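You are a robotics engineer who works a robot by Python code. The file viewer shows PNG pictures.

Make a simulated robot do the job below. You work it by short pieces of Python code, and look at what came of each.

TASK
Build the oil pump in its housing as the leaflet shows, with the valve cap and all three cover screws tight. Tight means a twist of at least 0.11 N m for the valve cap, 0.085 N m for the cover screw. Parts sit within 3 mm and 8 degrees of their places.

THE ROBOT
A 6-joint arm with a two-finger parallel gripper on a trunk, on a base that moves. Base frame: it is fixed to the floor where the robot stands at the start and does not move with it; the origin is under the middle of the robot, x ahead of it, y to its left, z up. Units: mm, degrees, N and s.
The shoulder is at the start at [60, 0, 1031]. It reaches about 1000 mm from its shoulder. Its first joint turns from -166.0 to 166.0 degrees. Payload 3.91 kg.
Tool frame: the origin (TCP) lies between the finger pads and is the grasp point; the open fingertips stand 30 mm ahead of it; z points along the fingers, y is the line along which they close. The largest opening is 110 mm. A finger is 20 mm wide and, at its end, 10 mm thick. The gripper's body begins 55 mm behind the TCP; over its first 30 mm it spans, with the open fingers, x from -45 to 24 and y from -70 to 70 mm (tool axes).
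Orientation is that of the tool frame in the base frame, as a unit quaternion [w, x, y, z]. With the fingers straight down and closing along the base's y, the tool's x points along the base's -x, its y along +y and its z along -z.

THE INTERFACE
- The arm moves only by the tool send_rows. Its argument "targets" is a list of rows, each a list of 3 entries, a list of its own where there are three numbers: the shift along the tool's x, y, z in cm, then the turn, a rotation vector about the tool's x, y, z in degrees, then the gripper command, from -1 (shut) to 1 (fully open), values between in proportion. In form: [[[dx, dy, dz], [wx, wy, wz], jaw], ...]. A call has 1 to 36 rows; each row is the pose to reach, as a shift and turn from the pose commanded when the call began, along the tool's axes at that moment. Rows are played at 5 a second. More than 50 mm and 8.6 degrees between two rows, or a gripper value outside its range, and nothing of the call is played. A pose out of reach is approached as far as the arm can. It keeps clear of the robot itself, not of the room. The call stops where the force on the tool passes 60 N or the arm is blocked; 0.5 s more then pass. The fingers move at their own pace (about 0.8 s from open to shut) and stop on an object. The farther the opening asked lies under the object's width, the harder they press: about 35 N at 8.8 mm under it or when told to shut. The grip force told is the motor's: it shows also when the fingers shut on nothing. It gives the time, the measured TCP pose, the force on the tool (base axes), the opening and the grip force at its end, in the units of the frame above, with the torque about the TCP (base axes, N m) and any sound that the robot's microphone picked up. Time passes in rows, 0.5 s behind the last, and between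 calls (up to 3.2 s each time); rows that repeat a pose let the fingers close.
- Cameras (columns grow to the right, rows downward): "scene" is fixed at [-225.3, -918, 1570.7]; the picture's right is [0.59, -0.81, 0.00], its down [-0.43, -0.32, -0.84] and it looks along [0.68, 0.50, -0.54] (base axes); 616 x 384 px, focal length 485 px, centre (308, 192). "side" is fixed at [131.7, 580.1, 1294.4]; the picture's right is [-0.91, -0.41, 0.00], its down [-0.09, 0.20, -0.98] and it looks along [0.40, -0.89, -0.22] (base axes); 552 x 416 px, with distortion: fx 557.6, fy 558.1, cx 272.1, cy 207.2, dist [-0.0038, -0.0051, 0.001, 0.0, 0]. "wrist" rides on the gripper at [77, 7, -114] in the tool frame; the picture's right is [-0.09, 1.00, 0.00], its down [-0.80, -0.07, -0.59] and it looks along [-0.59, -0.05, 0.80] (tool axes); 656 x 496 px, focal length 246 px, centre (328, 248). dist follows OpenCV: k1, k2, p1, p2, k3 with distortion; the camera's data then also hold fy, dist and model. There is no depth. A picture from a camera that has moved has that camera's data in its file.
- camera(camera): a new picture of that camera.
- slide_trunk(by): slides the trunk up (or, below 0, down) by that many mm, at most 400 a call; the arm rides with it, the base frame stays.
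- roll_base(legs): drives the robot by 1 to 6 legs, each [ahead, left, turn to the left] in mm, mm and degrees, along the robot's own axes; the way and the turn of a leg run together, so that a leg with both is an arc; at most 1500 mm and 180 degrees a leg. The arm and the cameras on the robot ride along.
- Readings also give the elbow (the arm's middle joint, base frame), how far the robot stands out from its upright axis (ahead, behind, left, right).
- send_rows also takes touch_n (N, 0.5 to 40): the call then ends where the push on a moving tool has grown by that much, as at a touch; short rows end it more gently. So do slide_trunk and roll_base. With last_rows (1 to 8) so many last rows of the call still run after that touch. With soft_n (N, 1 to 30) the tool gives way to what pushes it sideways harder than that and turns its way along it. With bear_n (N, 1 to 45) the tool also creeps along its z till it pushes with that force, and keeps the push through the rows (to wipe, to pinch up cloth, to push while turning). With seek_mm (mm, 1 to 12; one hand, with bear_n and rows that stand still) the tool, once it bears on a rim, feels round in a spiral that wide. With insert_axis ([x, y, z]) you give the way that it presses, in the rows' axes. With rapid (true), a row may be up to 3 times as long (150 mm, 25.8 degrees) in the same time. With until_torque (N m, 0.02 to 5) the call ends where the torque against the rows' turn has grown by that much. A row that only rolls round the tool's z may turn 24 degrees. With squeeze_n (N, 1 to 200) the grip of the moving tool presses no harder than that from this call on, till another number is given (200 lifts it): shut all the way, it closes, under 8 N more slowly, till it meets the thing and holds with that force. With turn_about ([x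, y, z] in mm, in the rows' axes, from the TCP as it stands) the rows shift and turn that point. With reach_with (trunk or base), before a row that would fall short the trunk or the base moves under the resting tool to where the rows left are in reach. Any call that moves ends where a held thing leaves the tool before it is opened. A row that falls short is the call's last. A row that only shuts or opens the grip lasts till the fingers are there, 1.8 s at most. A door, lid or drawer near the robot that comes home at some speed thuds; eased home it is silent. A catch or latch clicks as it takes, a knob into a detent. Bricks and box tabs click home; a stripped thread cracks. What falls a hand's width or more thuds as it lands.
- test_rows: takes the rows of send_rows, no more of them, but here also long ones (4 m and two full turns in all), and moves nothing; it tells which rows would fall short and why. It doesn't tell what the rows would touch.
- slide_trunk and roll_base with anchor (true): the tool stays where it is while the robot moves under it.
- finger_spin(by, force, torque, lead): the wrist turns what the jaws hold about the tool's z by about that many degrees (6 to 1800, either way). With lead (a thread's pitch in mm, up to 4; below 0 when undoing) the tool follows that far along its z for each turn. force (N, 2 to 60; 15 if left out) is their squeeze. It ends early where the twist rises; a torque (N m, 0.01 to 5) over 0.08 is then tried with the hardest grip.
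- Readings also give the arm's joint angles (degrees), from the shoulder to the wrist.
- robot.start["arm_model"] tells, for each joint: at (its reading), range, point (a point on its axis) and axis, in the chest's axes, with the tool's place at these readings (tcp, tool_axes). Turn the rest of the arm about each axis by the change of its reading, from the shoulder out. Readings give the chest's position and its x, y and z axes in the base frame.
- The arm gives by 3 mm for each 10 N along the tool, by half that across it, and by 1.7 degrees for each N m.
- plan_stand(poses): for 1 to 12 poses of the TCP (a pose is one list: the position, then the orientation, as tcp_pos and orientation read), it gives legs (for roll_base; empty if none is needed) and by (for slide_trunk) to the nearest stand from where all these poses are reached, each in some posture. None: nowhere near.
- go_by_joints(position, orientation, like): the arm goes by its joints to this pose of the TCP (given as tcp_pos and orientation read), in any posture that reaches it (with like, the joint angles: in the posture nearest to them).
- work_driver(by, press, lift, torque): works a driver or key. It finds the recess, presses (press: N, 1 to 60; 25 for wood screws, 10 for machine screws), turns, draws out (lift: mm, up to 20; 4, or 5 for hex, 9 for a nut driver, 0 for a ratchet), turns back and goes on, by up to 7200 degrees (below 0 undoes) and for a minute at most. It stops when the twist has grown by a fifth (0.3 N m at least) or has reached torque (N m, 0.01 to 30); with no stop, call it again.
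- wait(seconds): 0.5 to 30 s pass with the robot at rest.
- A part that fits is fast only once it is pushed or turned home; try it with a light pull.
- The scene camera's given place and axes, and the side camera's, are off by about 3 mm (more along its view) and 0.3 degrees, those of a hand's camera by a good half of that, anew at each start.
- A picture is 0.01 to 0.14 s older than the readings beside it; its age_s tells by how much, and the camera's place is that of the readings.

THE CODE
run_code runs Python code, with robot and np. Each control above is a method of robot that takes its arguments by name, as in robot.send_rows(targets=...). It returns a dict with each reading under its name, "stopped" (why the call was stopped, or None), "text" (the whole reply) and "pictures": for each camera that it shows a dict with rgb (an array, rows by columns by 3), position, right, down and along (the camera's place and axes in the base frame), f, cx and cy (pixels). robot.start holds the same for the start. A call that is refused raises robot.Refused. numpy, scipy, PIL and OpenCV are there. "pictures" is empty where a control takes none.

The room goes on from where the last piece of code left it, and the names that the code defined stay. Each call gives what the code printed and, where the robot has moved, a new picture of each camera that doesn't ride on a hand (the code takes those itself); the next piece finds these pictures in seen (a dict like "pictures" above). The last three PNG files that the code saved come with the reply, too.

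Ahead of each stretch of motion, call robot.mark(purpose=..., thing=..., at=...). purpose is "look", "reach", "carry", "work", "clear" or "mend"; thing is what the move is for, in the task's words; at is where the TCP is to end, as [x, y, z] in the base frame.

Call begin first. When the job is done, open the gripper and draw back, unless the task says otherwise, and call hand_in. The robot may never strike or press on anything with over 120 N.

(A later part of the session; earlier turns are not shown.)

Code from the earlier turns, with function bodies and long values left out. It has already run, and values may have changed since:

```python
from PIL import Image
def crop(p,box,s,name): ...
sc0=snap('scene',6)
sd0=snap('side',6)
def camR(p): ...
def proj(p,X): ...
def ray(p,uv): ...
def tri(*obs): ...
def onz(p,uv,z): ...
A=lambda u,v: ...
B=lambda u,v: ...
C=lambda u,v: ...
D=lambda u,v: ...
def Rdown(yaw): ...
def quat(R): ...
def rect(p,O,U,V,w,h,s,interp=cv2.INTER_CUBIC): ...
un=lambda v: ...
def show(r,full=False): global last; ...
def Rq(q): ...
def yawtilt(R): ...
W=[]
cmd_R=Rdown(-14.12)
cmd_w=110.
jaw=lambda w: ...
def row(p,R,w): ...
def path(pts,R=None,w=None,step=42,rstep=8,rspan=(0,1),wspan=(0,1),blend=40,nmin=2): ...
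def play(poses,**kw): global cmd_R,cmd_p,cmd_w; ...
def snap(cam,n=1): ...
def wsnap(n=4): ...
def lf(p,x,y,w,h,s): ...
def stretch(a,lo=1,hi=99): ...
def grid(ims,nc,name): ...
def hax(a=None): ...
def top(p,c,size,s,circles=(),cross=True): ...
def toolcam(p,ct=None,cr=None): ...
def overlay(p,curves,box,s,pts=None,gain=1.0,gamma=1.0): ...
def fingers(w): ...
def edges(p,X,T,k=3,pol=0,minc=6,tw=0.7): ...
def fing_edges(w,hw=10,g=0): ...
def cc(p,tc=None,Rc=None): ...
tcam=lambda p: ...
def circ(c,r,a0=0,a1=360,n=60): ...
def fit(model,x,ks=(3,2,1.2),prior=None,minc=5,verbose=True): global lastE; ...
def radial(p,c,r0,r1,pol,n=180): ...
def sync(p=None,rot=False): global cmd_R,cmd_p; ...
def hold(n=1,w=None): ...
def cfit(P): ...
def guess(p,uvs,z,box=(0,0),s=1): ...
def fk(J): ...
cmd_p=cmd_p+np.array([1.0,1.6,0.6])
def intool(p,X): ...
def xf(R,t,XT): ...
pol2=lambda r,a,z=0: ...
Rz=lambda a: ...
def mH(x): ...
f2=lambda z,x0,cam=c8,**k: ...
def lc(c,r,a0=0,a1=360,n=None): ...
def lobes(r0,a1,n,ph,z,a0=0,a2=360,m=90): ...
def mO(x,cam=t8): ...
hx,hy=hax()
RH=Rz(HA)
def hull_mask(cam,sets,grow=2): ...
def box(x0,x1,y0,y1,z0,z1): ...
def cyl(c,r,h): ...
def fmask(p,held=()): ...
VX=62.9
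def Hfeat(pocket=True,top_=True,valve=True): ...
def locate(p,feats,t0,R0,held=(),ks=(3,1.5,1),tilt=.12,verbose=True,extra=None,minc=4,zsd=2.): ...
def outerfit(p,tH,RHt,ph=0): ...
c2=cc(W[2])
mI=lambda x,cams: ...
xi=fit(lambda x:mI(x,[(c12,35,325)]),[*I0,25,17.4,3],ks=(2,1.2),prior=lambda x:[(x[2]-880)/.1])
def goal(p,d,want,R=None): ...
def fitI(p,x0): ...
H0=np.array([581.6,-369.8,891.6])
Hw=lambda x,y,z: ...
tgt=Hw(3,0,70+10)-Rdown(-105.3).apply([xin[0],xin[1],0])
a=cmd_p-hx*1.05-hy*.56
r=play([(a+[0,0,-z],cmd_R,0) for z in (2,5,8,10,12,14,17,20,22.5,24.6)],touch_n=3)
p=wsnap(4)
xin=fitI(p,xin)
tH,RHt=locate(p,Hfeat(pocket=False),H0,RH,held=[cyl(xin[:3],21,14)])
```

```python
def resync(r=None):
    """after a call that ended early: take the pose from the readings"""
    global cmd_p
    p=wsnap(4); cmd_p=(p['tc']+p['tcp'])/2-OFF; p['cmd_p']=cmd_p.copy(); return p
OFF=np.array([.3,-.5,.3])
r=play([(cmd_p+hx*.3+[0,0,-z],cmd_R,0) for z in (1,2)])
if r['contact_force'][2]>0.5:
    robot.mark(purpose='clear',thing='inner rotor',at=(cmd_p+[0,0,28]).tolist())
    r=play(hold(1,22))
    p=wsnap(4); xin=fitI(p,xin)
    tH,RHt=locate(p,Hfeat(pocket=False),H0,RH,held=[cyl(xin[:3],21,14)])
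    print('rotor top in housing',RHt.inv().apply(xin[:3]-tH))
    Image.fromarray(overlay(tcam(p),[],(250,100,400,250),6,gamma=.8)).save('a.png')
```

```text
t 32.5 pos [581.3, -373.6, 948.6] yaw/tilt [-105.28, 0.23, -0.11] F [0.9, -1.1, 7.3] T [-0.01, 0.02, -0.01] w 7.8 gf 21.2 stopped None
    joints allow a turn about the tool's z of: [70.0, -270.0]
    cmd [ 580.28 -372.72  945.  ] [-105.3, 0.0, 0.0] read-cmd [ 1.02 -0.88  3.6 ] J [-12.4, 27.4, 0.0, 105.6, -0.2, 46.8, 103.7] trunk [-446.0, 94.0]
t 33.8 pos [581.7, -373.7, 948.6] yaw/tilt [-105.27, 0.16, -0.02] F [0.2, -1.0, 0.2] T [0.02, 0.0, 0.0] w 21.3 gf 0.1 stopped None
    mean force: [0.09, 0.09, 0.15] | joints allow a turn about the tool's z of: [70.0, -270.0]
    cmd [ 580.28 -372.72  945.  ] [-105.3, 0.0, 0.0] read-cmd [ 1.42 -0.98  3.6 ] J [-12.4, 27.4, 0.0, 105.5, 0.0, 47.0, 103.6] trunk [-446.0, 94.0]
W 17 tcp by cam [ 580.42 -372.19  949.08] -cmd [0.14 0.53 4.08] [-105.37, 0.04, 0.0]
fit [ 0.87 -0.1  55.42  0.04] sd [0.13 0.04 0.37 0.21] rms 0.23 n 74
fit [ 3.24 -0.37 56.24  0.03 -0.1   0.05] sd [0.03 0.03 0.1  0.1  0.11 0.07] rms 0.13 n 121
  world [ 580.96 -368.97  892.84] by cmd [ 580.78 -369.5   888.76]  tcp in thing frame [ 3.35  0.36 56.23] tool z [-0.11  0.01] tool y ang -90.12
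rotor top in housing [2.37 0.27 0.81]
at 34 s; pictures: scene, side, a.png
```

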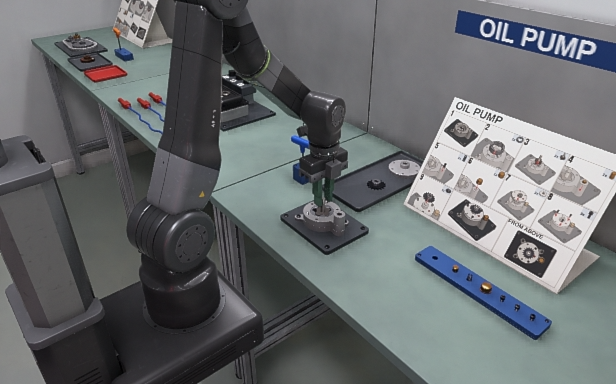

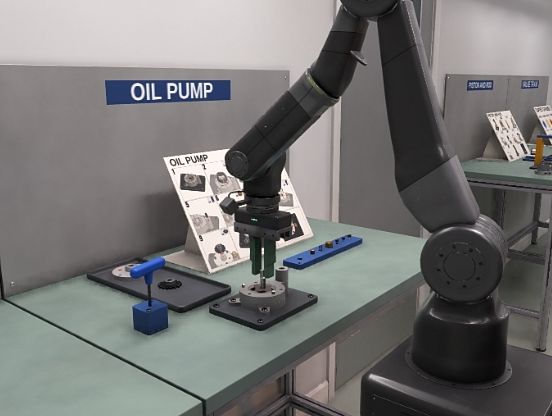

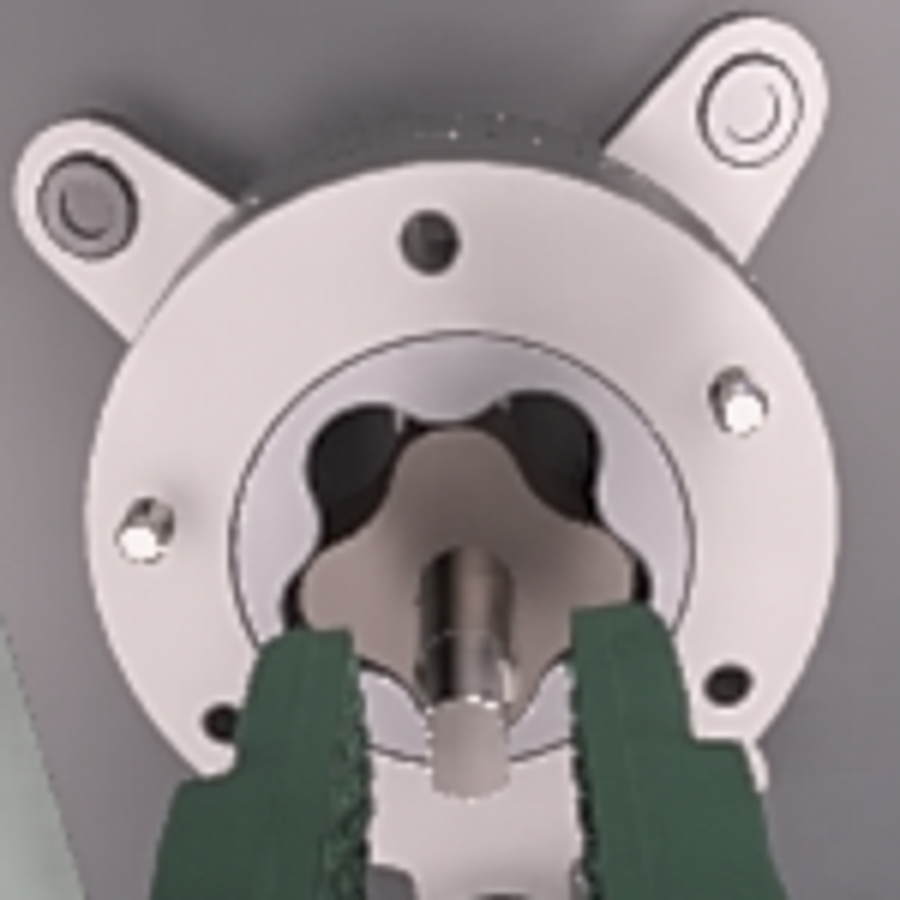

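```python
def syncH(tH,RHt):
    global cmd_p
    cmd_p=Hw(*RHt.inv().apply(-tH))
syncH(tH,RHt)
PL=np.array([599.4,-707.4,874.])
robot.mark(purpose='reach',thing='valve plunger',at=[PL[0],PL[1],898])
r=play(path([cmd_p+[0,0,34],[PL[0],PL[1],950],[PL[0],PL[1],920]],step=42,blend=20))
p=wsnap(6); crop(p,(228,40,428,290),5,'w.png')
grid([top(cc(q),PL,50,9,(6,)) for q in (p,W[12],W[2])],3,'a.png')
```

```text
t 37.5 pos [599.6, -707.3, 917.8] yaw/tilt [-105.21, 0.09, 0.07] F [-0.4, -0.2, 0.8] T [0.03, 0.01, 0.03] w 21.3 gf 0.1 stopped None
    joints allow a turn about the tool's z of: [100.0, -230.0]
    cmd [ 599.4 -707.4  920. ] [-105.3, 0.0, 0.0] read-cmd [ 0.2  0.1 -2.2] J [25.1, 48.2, 0.0, 73.1, 0.1, 58.5, 66.0] trunk [-446.0, 94.0]
W 18 tcp by cam [ 599.28 -707.98  918.36] -cmd [-0.12 -0.58 -1.64] [-105.34, 0.05, 0.01]
at 37 s; pictures: scene, side, w.png, a.png
```

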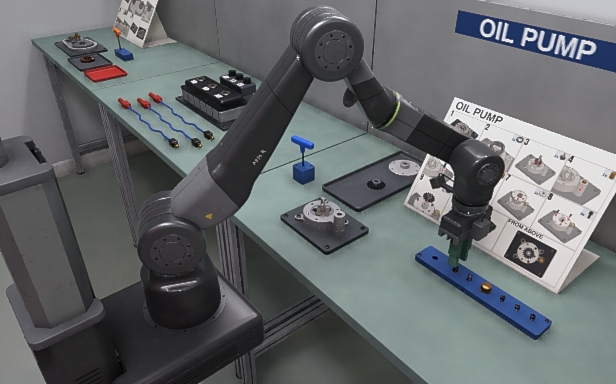

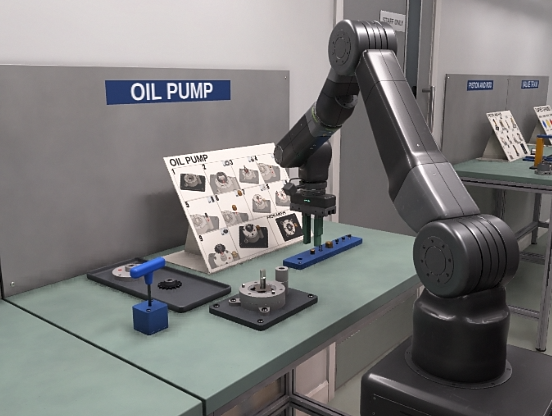

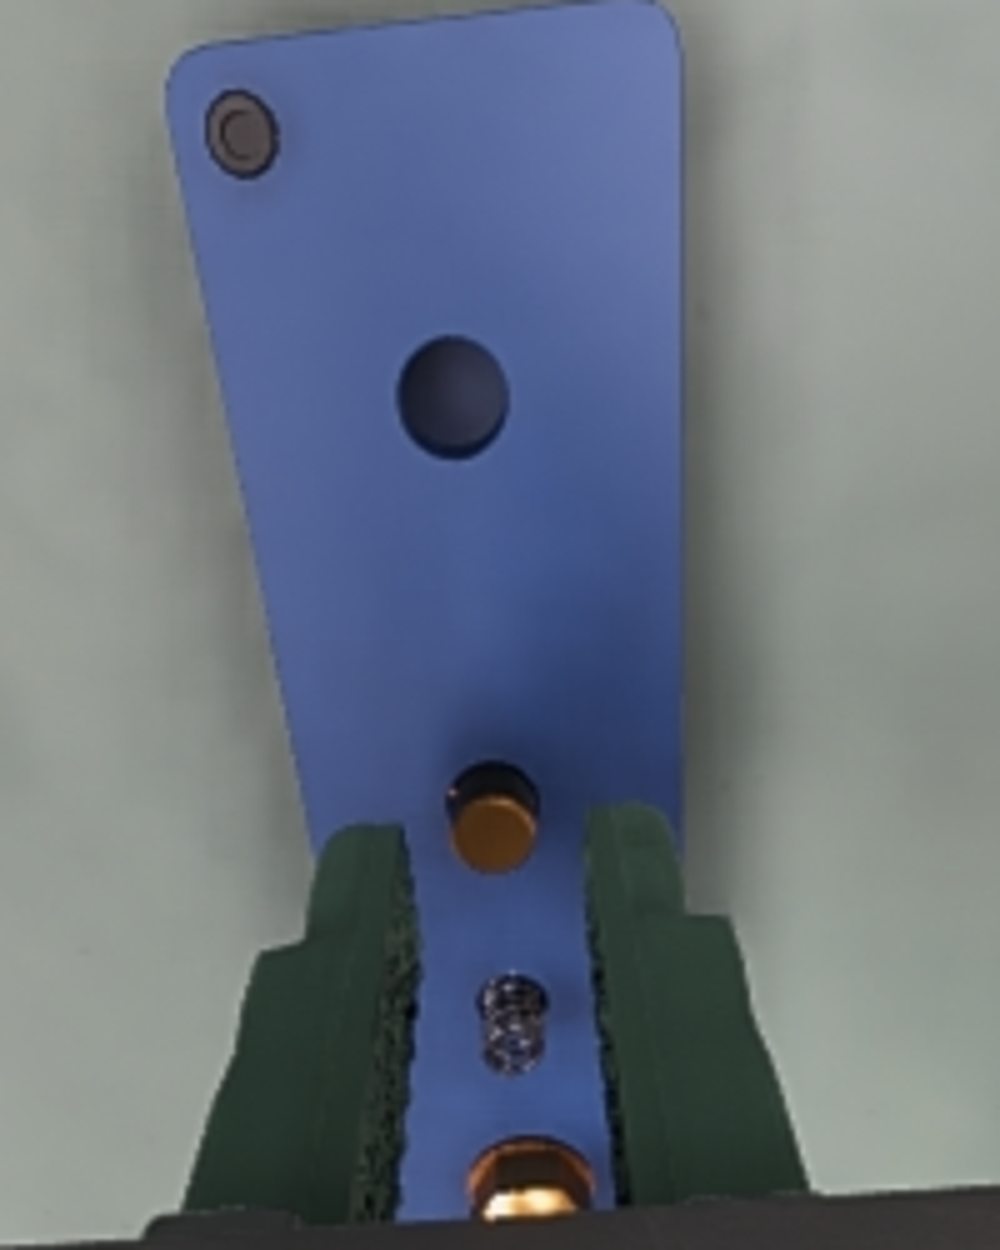

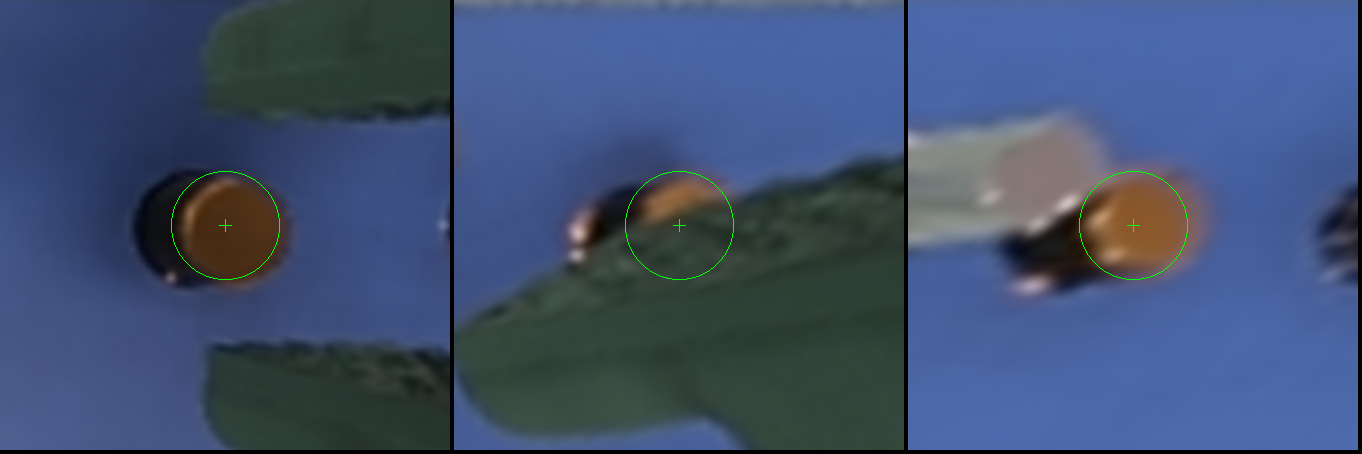

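```python
def line(a,b,n=20):
    a=np.array(a,float);b=np.array(b,float); return a+np.linspace(0,1,n)[:,None]*(b-a),np.tile(un(b-a),(n,1))
K0=np.array([612.6,-656.2,866.])
for i,x1_ in ((12,-2),(13,-15),(14,-15),(18,40),(2,120)):
    c=cc(W[i])
    fit(lambda x:[(c,*xf(RH,[x[0],x[1],866],f),0) for f in (line([-31,x[2],0],[x1_,x[2],0]),line([-31,-x[2],0],[x1_,-x[2],0]),line([-35.3,-22,0],[-35.3,22,0]))],[*K0[:2],27.5],ks=(2,1.2))
c=cc(p)
print('hole');xk=fit(lambda x:[(c,*xf(RH,K0,lc([x[0],x[1],0],x[2])),0)],[0,0,6.5],ks=(2,1.2))
print('pl hole');xph=fit(lambda x:[(c,*xf(RH,K0,lc([x[0],x[1],0],x[2],95,265)),0)],[53.3,0,6.5],ks=(2,1.2))
print('pl top');xpt=fit(lambda x:[(c,*xf(RH,K0,lc([x[0],x[1],9],x[2],-90,90)),0)],[53.3,0,6],ks=(2,1.2))
print('sp hole');xsh=fit(lambda x:[(c,*xf(RH,K0,lc([x[0],x[1],0],x[2],70,290)),0)],[89.5,0,6],ks=(2,1.2))
Image.fromarray(rect(c,K0+RH.apply([-45,35,0]),hx,-hy,190,70,7.5)).save('a.png')
Image.fromarray(rect(c2,K0+RH.apply([-45,35,0]),hx,-hy,220,70,6.5)).save('b.png')
grid([overlay(sd0,[],(305,230,360,260),14),overlay(sc0,[],(445,255,545,330),6)],2,'c.png')
```

```text
fit [ 612.7  -655.17   27.81] sd [0.04 0.04 0.04] rms 0.11 n 60
fit [ 612.34 -654.9    28.02] sd [0.03 0.04 0.03] rms 0.07 n 60
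fit [ 2053.82 -1049.82 -1467.21] sd [1901.15  520.15 1971.03] rms 0.11 n 36
fit [ 612.44 -655.92   27.48] sd [0.03 0.03 0.03] rms 0.16 n 58
fit [ 613.61 -653.98   28.22] sd [0.06 0.09 0.06] rms 0.14 n 60
hole
fit [-0.41 -0.01  6.72] sd [0.03 0.03 0.02] rms 0.08 n 40
pl hole
fit [53.19 -0.05  6.94] sd [0.15 0.07 0.11] rms 0.11 n 17
pl top
fit [53.99  0.15  5.57] sd [0.13 0.06 0.09] rms 0.08 n 20
sp hole
fit [88.18  0.5   5.18] sd [0.11 0.06 0.06] rms 0.13 n 23
at 37 s; pictures: a.png, b.png, c.png
```

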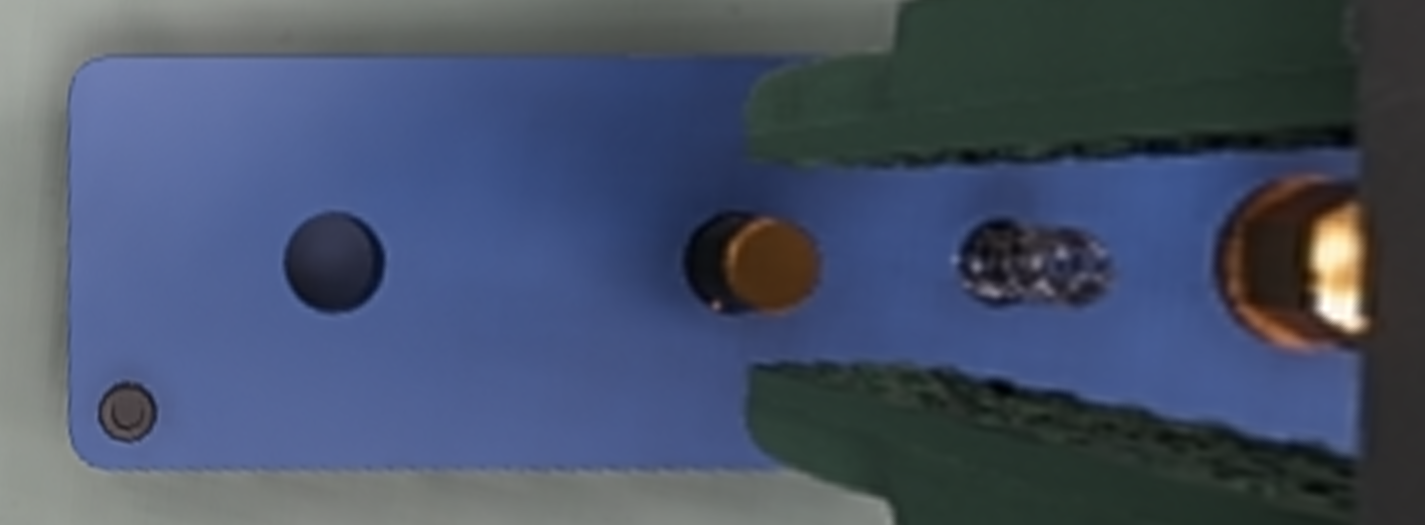

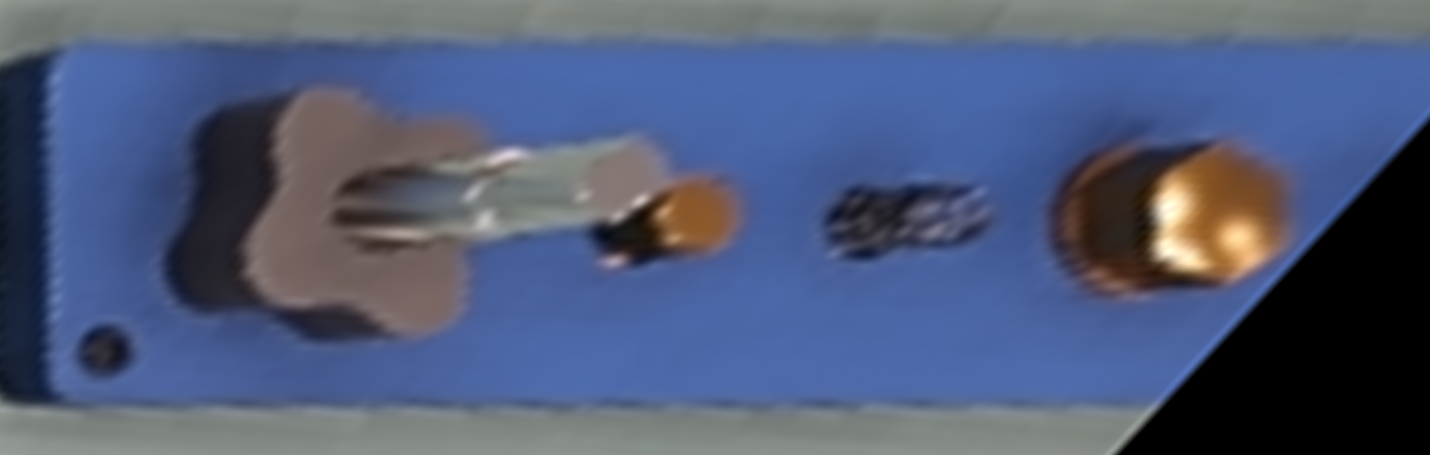

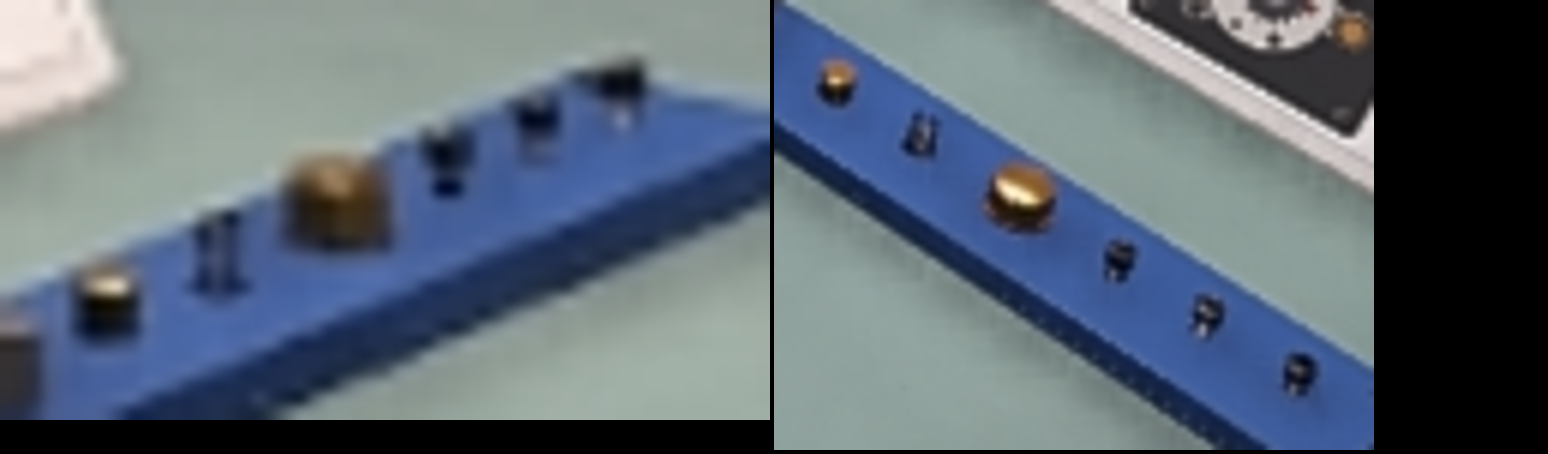

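```python
sK=27.8/27.48
Kfeat=lambda:[line([-31,27.8,0],[300,27.8,0],130),line([-31,-27.8,0],[300,-27.8,0],130),line([-35.55,-22,0],[-35.55,22,0]),lc([0,0,0],6.8)]
K0=np.array([612.6,-656.0,864.6])
tK,RKt=locate(p,Kfeat(),K0,RH)
KP=(53.0+.41)*sK; print(KP)
tgt=goal(p,tK+RKt.apply([KP,0,0]),[0,0,32]); print(tgt)
r=play(path([tgt+[0,0,12],tgt],w=18,step=12,blend=8),touch_n=5)
p=wsnap(4); tK,RKt=locate(p,Kfeat(),K0,RH); print(tK+RKt.apply([KP,0,0]))
Image.fromarray(overlay(tcam(p),[xf(RKt,tK,lc([KP,0,z],6))[0] for z in (0,9)],(290,180,380,260),10,gamma=.7)).save('a.png')
```

```text
fit [53.53 -1.17 54.26 -0.12 -0.05  0.08] sd [0.02 0.02 0.11 0.12 0.11 0.05] rms 0.17 n 129
  world [ 612.35 -656.03  864.13] by cmd [ 612.39 -655.46  865.74]  tcp in thing frame [53.6   0.91 54.19] tool z [-0.07  0.16] tool y ang -90.12
54.03195050946143
[ 598.29 -707.59  897.81]
t 38.9 pos [596.8, -707.9, 894.1] yaw/tilt [-105.21, 0.02, 0.16] F [0.4, -0.4, 0.2] T [0.02, -0.03, 0.01] w 17.8 gf 0.0 stopped None
    joints allow a turn about the tool's z of: [100.0, -230.0]
    cmd [ 598.29 -707.59  897.81] [-105.3, 0.0, 0.0] read-cmd [-1.49 -0.31 -3.71] J [25.3, 50.1, 0.0, 74.0, 0.1, 55.7, 65.9] trunk [-446.0, 94.0]
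W 19 tcp by cam [ 598.01 -706.74  895.09] -cmd [-0.28  0.85 -2.72] [-105.32, 0.0, 0.09]
fit [53.89  0.8  30.49 -0.13 -0.17  0.23] sd [0.02 0.02 0.09 0.12 0.11 0.04] rms 0.19 n 129
  world [ 613.02 -654.93  864.68] by cmd [ 613.28 -655.82  867.32]  tcp in thing frame [54.02 -1.09 30.25] tool z [-0.26  0.12] tool y ang -90.25
[-0.14  1.03 30.25]
at 39 s; pictures: scene, side, a.png
```

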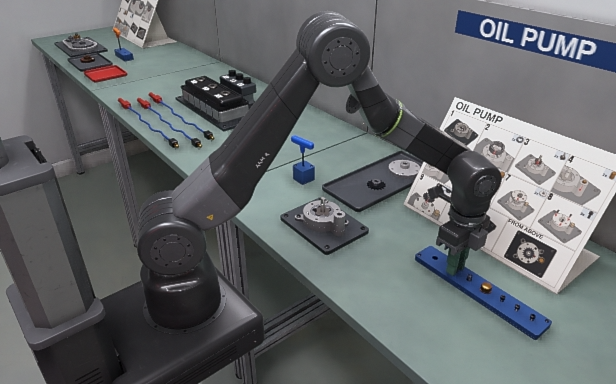

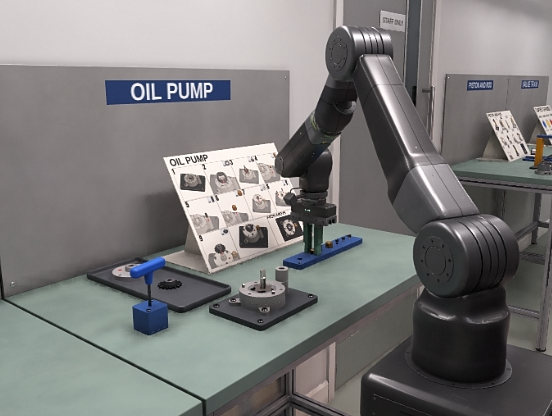

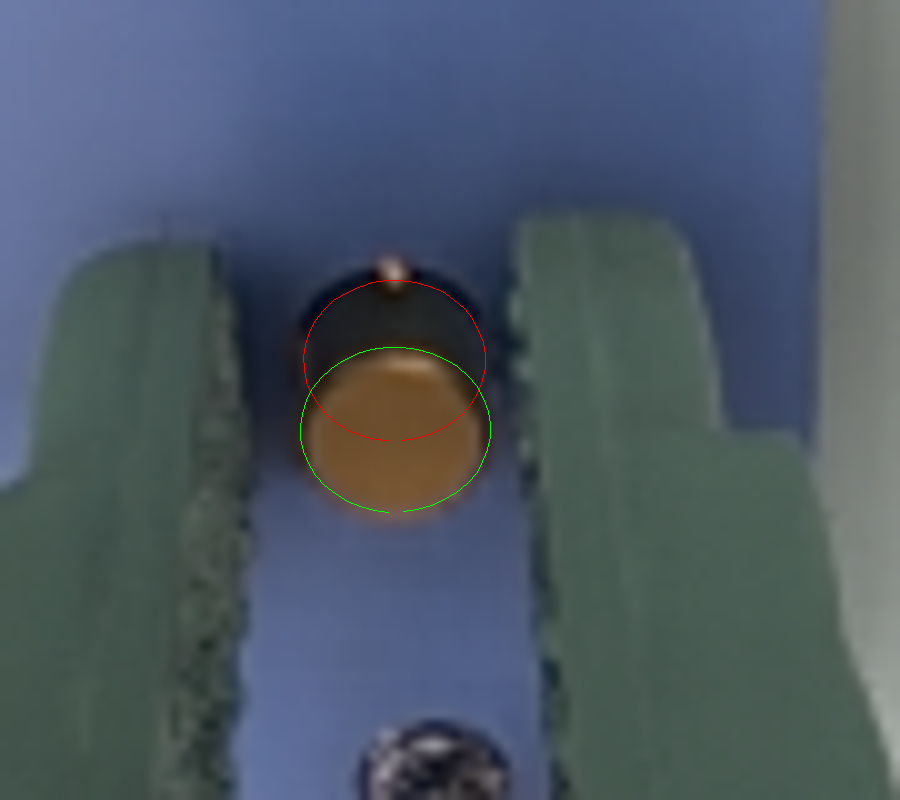

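```python
a=cmd_p+hy*.8+[0,0,1.2]
r=play([(a,cmd_R,cmd_w),(a,cmd_R,0)],squeeze_n=15)
p=wsnap(4); tK,RKt=locate(p,Kfeat(),K0,RH); print(tK+RKt.apply([KP,0,0])); pg=p
tgt=Hw(VX,0,25+42+9)
robot.mark(purpose='carry',thing='valve plunger',at=Hw(VX,0,25+32).tolist())
if 9<r['grip_width']<14:
    r=play(path([cmd_p+[0,0,62],tgt+[0,0,14],tgt],step=42,blend=30))
    p=wsnap(6)
    SH=[cyl([3,0,0],6,39)]
    tH,RHt=locate(p,Hfeat(pocket=False),H0,RH,held=[cyl([0,0,22],6,20)],extra=SH); E1=lastE
    print('bore in tool',tH+RHt.apply([VX,0,25]))
    Image.fromarray(overlay(tcam(p),[],(230,20,430,260),4,gamma=.8,pts=E1)).save('b.png')
    grid([overlay(tcam(q),[lc([0,0,z],6)[0] for z in (22,42)],(295,175,370,250),9,gamma=.7) for q in (pg,p)],2,'a.png')
    sd=snap('side',4); sc=snap('scene',4); grid([overlay(sd,[],(262,235,302,280),14),overlay(sc,[],(320,182,360,227),14)],2,'c.png')
```

```text
t 40.1 pos [598.3, -707.7, 894.1] yaw/tilt [-105.28, 0.04, 0.32] F [0.4, 0.7, 0.5] T [0.0, 0.01, -0.02] w 10.7 gf 16.6 stopped None
    joints allow a turn about the tool's z of: [100.0, -230.0]
    cmd [ 599.06 -707.8   899.01] [-105.3, 0.0, 0.0] read-cmd [-0.76  0.1  -4.91] J [25.2, 50.3, 0.0, 73.7, 0.2, 56.2, 65.8] trunk [-446.0, 94.0]
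W 20 tcp by cam [ 599.4  -708.25  895.  ] -cmd [ 0.34 -0.45 -4.01] [-105.39, -0.01, 0.32]
fit [53.68 -0.08 31.13 -0.13 -0.14  0.12] sd [0.02 0.02 0.09 0.12 0.11 0.04] rms 0.19 n 129
  world [ 613.56 -656.29  864.16] by cmd [ 613.15 -656.    867.88]  tcp in thing frame [53.92 -0.14 30.71] tool z [-0.44  0.03] tool y ang -90.21
[-0.35  0.12 30.71]
t 43.4 pos [565.5, -430.7, 963.9] yaw/tilt [-105.28, -0.05, 0.25] F [-0.2, 0.2, 0.0] T [0.0, -0.01, 0.0] w 10.7 gf 16.1 stopped None
    joints allow a turn about the tool's z of: [70.0, -260.0]
    cmd [ 565.   -430.47  967.6 ] [-105.3, 0.0, 0.0] read-cmd [ 0.5  -0.23 -3.7 ] J [-3.4, 25.7, 0.0, 104.3, 0.3, 50.1, 94.4] trunk [-446.0, 94.0]
W 21 tcp by cam [ 565.33 -431.05  964.77] -cmd [ 0.33 -0.58 -2.83] [-105.37, -0.05, 0.12]
fit [62.87 -0.09 72.98  0.05 -0.06 -0.01] sd [0.02 0.02 0.06 0.08 0.1  0.04] rms 0.15 n 186
  world [ 581.84 -370.25  891.9 ] by cmd [ 581.5  -369.8   894.62]  tcp in thing frame [63.07  0.19 72.81] tool z [-0.16 -0.13] tool y ang -90.06
bore in tool [ 0.04 -0.08 47.81]
at 43 s; pictures: scene, side, b.png, a.png, c.png
```

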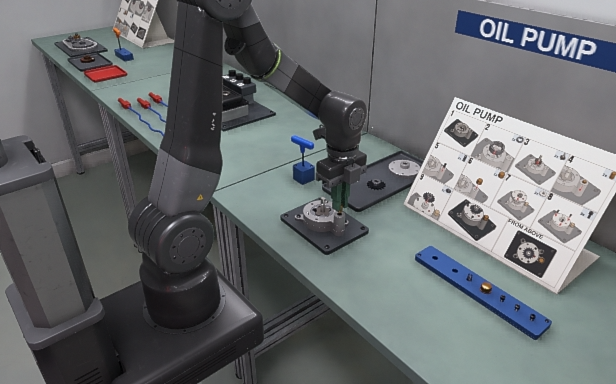

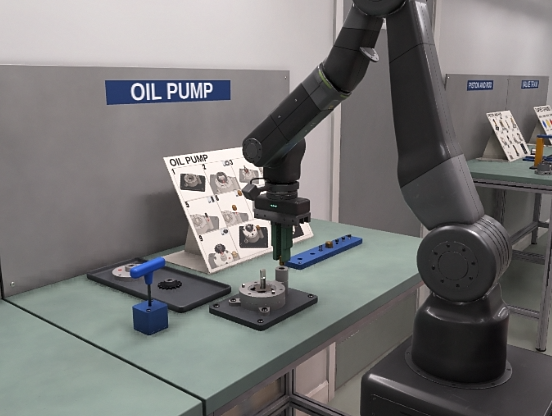

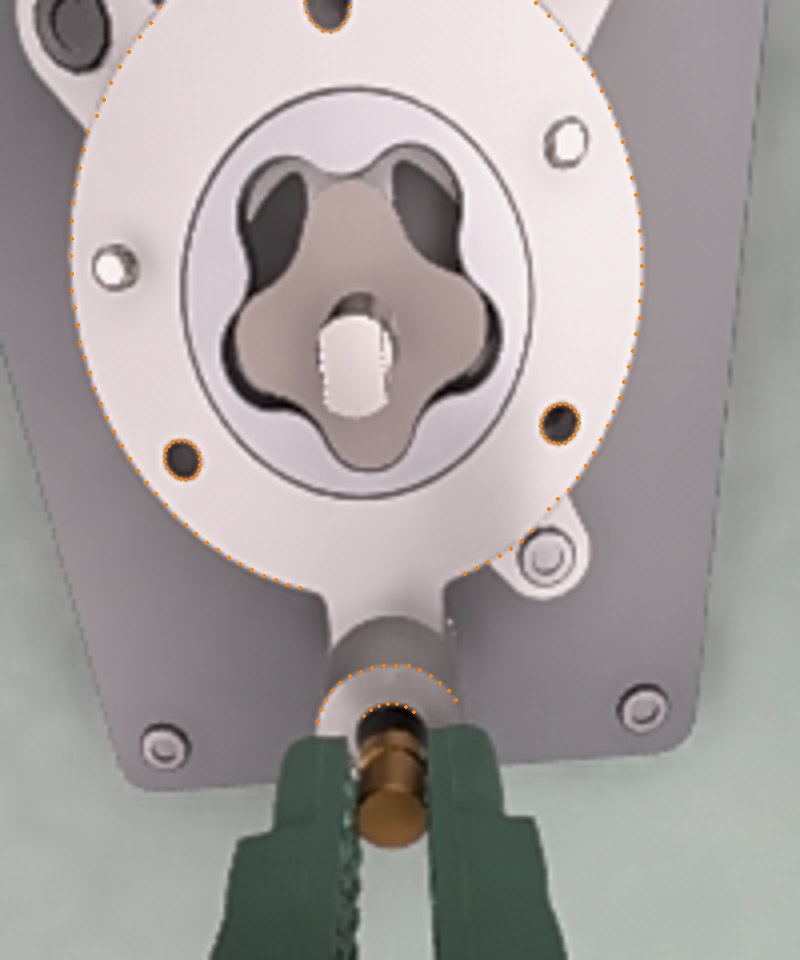

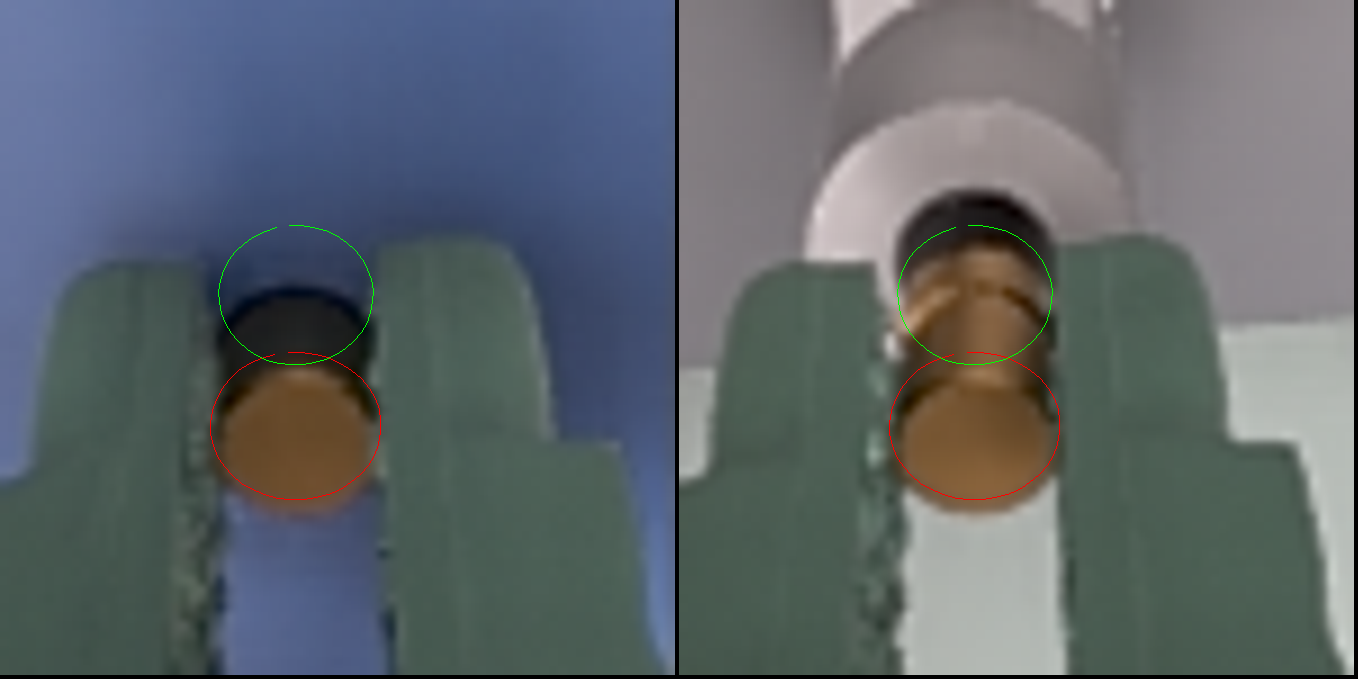

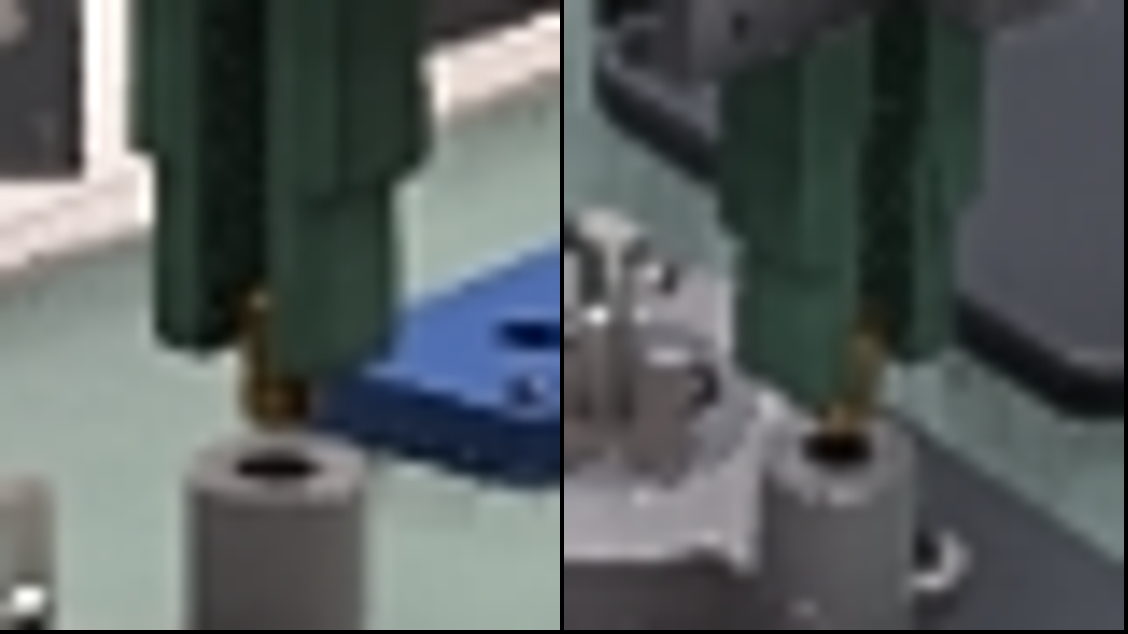

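```python
cmd_p=cmd_p+[0,0,-3.]
a=cmd_p-hx*.45-hy*.08
r=play([(a+[0,0,-z],cmd_R,0) for z in (2,4.5,6.5,8,10,12,14,15.8)],touch_n=3)
p=wsnap(4)
tH,RHt=locate(p,Hfeat(pocket=False),H0,RH,held=[cyl([0,0,22],6,20)],extra=SH)
print('bore in tool',tH+RHt.apply([VX,0,25]))
grid([overlay(tcam(q),[lc([0,0,z],6)[0] for z in (22,)],(295,175,370,250),9,gamma=.7) for q in (W[-2],p)],2,'a.png')
```

```text
t 45.3 pos [565.4, -428.9, 956.5] yaw/tilt [-105.28, -0.05, 0.25] F [0.3, 0.3, 1.3] T [-0.02, 0.03, 0.0] w 10.7 gf 16.2 stopped stopped in row 7: the force on the tool changed by as much as was asked; the commanded pose now lies on the row's line, as far along as the tool got
    joints allow a turn about the tool's z of: [70.0, -260.0] | stopped in row 7: the force on the tool changed by as much as was asked; the commanded pose now lies on the row's line, as far along as the tool got
    cmd [ 565.04 -430.02  948.8 ] [-105.3, 0.0, 0.0] read-cmd [0.36 1.12 7.7 ] J [-3.7, 26.6, 0.0, 105.0, 0.2, 48.4, 94.7] trunk [-446.0, 94.0]
W 22 tcp by cam [ 565.33 -429.94  955.43] -cmd [0.29 0.07 6.63] [-105.39, -0.04, 0.07]
fit [61.74  0.42 63.77 -0.04 -0.08 -0.  ] sd [0.02 0.02 0.06 0.09 0.11 0.04] rms 0.17 n 172
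  world [ 582.07 -370.45  891.72] by cmd [ 581.74 -370.58  885.03]  tcp in thing frame [61.89 -0.49 63.63] tool z [-0.14 -0.02] tool y ang -90.09
bore in tool [-1.1   0.51 38.62]
at 45 s; pictures: scene, side, a.png
```

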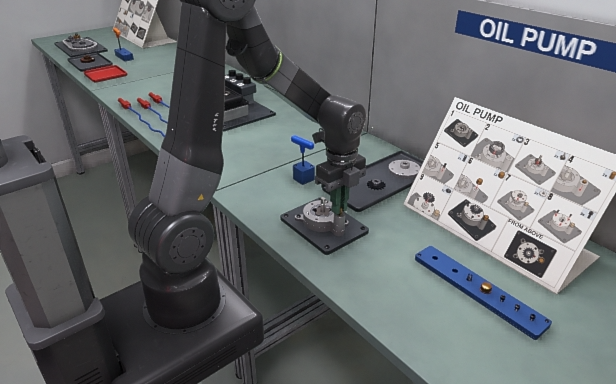

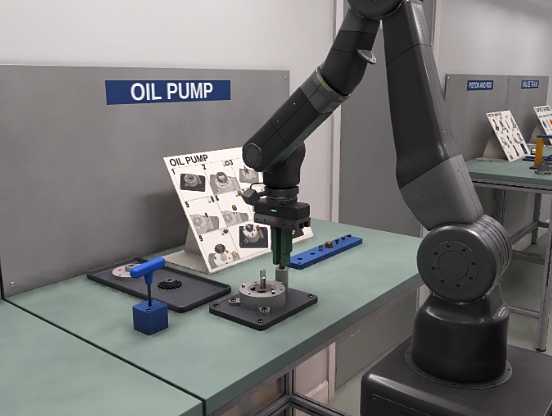

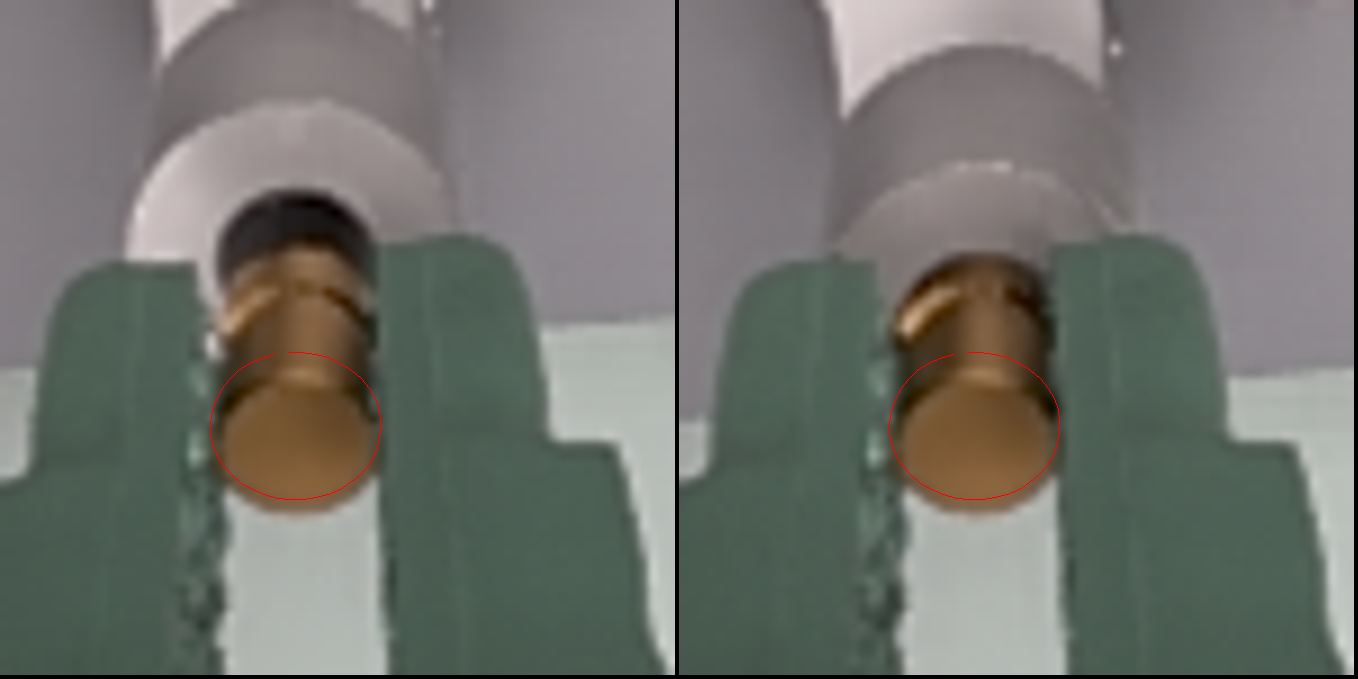

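```python
cmd_p[2]=955.2
a=cmd_p+hx*.65+hy*.45
r=play([(a+[0,0,-z],cmd_R,0) for z in (-.2,0.5,2,3.5,5,6.5)],touch_n=4)
p=wsnap(4)
tH,RHt=locate(p,Hfeat(pocket=False),H0,RH,held=[cyl([0,0,22],6,20)],extra=SH)
print('bore in tool',tH+RHt.apply([VX,0,25]))
grid([overlay(tcam(q),[lc([0,0,z],6)[0] for z in (22,)],(295,175,370,250),9,gamma=.7) for q in (W[-2],p)],2,'a.png')
```

```text
t 46.8 pos [565.1, -429.9, 949.2] yaw/tilt [-105.27, 0.11, 0.23] F [0.9, 0.4, 0.7] T [0.08, -0.09, 0.01] w 10.7 gf 16.2 stopped None
    joints allow a turn about the tool's z of: [70.0, -260.0]
    cmd [ 565.31 -430.76  948.7 ] [-105.3, 0.0, 0.0] read-cmd [-0.21  0.86  0.5 ] J [-3.5, 27.4, 0.0, 105.4, 0.4, 47.2, 94.4] trunk [-446.0, 94.0]
W 23 tcp by cam [ 566.02 -430.32  948.75] -cmd [0.71 0.44 0.05] [-105.34, 0.02, 0.19]
fit [62.43  0.36 57.25 -0.02 -0.09  0.01] sd [0.02 0.02 0.06 0.1  0.11 0.04] rms 0.17 n 165
  world [ 582.91 -370.02  891.7 ] by cmd [ 582.13 -370.64  891.45]  tcp in thing frame [62.71 -0.41 56.94] tool z [-0.28 -0.01] tool y ang -90.06
bore in tool [-0.35  0.42 31.94]
at 47 s; pictures: scene, side, a.png
```

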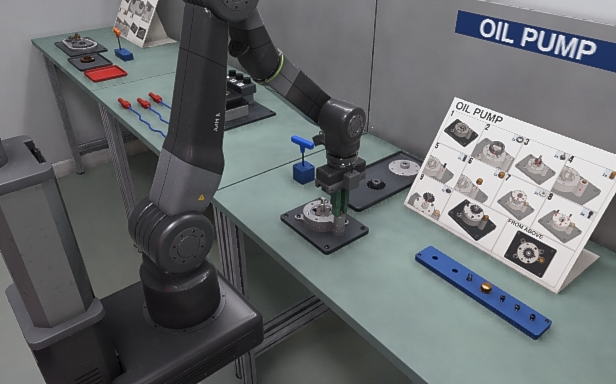

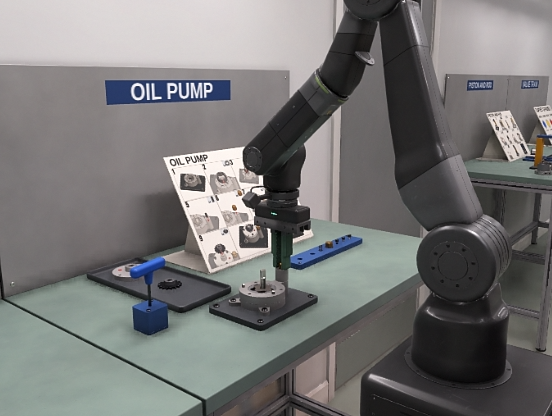

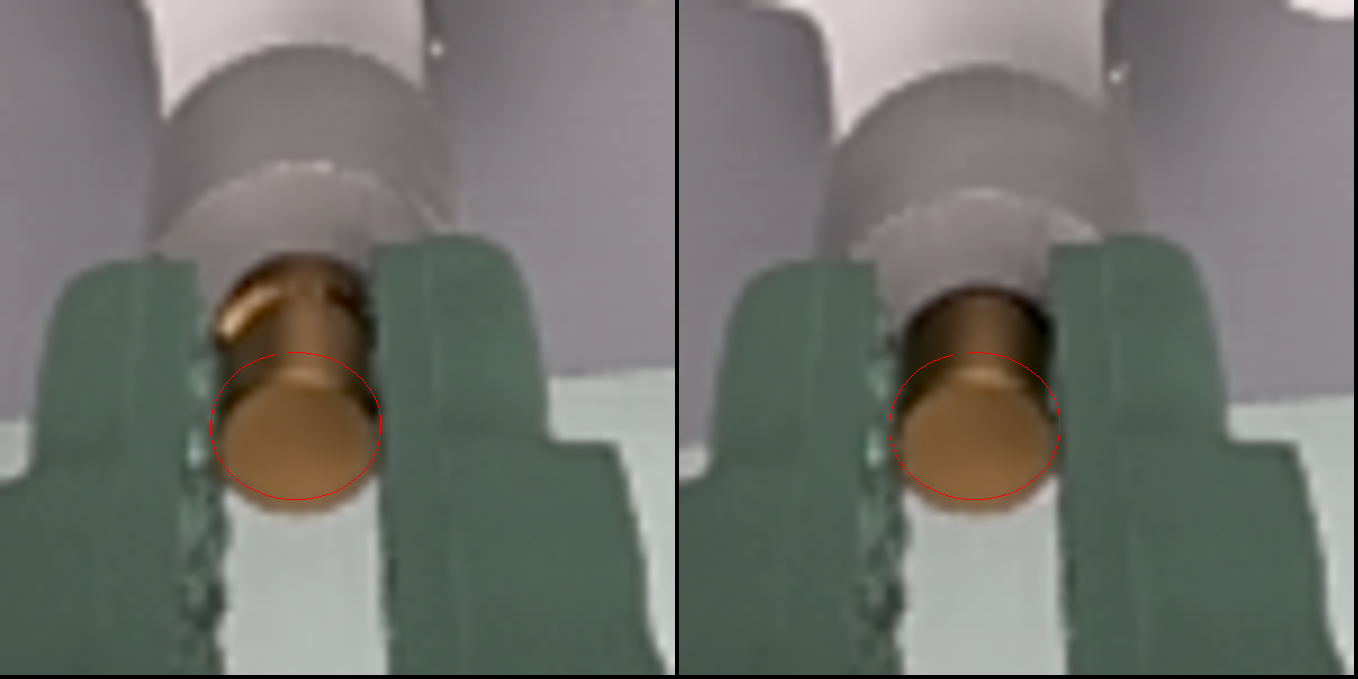

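```python
robot.mark(purpose='clear',thing='valve plunger',at=cmd_p.tolist())
r=play(hold(1,19))
p=wsnap(4)
grid([overlay(tcam(q),[],(295,175,370,250),9,gamma=.6) for q in (p,)],1,'a.png')
```

```text
t 47.7 pos [564.9, -430.1, 949.2] yaw/tilt [-105.28, 0.04, 0.32] F [-0.7, -0.4, 0.3] T [-0.01, 0.02, 0.01] w 18.7 gf 0.1 stopped None
    mean force: [0.55, 0.51, 0.42] | joints allow a turn about the tool's z of: [70.0, -260.0]
    cmd [ 565.31 -430.76  948.7 ] [-105.3, 0.0, 0.0] read-cmd [-0.41  0.66  0.5 ] J [-3.5, 27.4, 0.0, 105.3, 0.4, 47.3, 94.4] trunk [-446.0, 94.0]
W 24 tcp by cam [ 565.71 -430.49  948.75] -cmd [0.4  0.27 0.05] [-105.35, -0.03, 0.21]
at 48 s; pictures: scene, side, a.png
```

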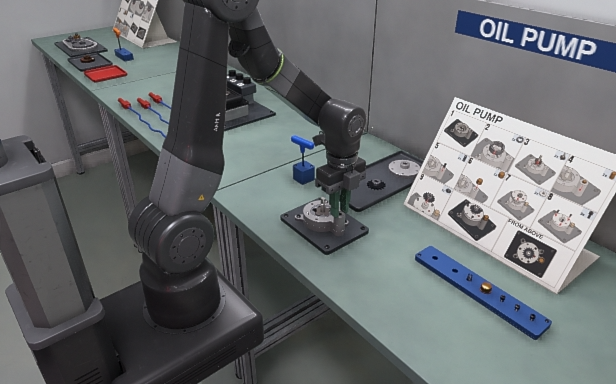

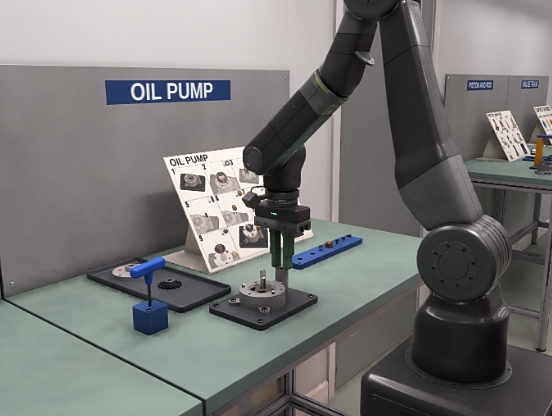

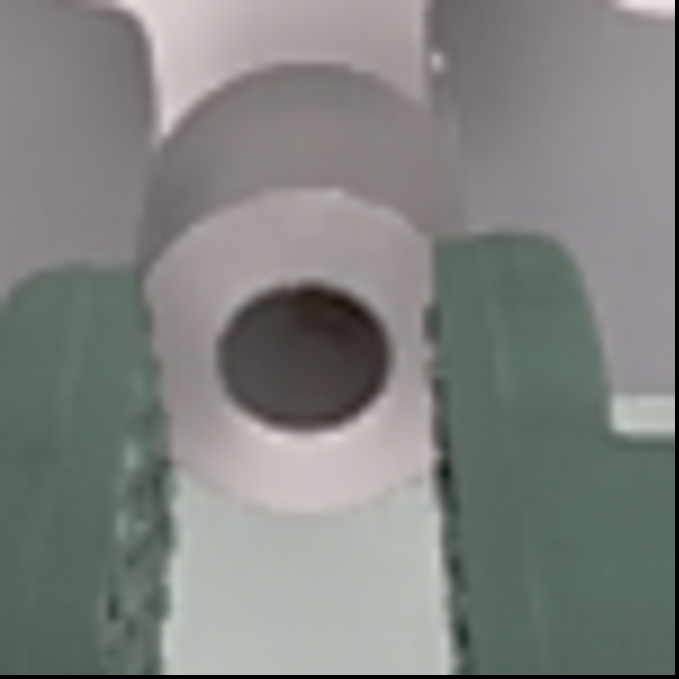

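```python
K0=np.array([612.8,-655.8,864.4]); Kw=lambda x,y,z:K0+RH.apply([x,y,z]); KS=90.1
Kfeat=lambda *h:[line([-31,27.8,0],[255,27.8,0],130),line([-31,-27.8,0],[255,-27.8,0],130),line([-35.55,-22,0],[-35.55,22,0]),lc([0,0,0],6.8)]+[lc([x,0,0],r_) for x,r_ in h]
robot.mark(purpose='reach',thing='valve spring',at=Kw(KS,0,35).tolist())
r=play(path([cmd_p+[0,0,14],Kw(KS,0,78),Kw(KS,0,54)],step=42,blend=20))
p=wsnap(6); tK,RKt=locate(p,Kfeat(),K0,RH)
fk2=lambda z,x0,a0=0,a1=360:fit(lambda x:[(tcam(p),*xf(RKt,tK,lc([x[0],x[1],z],x[2],a0,a1)),0)],x0,ks=(2,1.2))
fk2(0,[54,0,6.8]); fk2(0,[90,0,5.7],80,280); fk2(0,[130,0,12],100,260)
Image.fromarray(overlay(tcam(p),[xf(RKt,tK,lc([KS,0,z],5))[0] for z in (0,15)],(285,175,375,285),9,gamma=.7)).save('a.png')
```

```text
t 51.0 pos [587.9, -743.8, 919.3] yaw/tilt [-105.27, -0.09, -0.07] F [-0.2, 0.4, -0.1] T [-0.04, 0.01, 0.0] w 18.7 gf 0.1 stopped None
    joints allow a turn about the tool's z of: [110.0, -230.0]
    cmd [ 589.03 -742.71  918.4 ] [-105.3, 0.0, 0.0] read-cmd [-1.13 -1.09  0.9 ] J [28.5, 50.1, 0.0, 69.2, -0.2, 60.6, 62.8] trunk [-446.0, 94.0]
W 25 tcp by cam [ 587.75 -743.35  919.27] -cmd [-1.27 -0.64  0.87] [-105.4, -0.12, -0.09]
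fit [90.7   1.2  54.17 -0.11 -0.21  0.1 ] sd [0.03 0.02 0.13 0.12 0.1  0.03] rms 0.20 n 146
  world [ 612.89 -656.31  864.92] by cmd [ 614.12 -655.54  864.23]  tcp in thing frame [90.79 -1.53 54.01] tool z [-0.1   0.01] tool y ang -90.2
fit [53.6   0.04  6.72] sd [0.04 0.04 0.03] rms 0.08 n 40
fit [89.32 -0.12  5.8 ] sd [0.12 0.06 0.08] rms 0.13 n 22
fit [128.78  -0.01  11.04] sd [0.24 0.1  0.17] rms 0.25 n 17
at 51 s; pictures: scene, side, a.png
```

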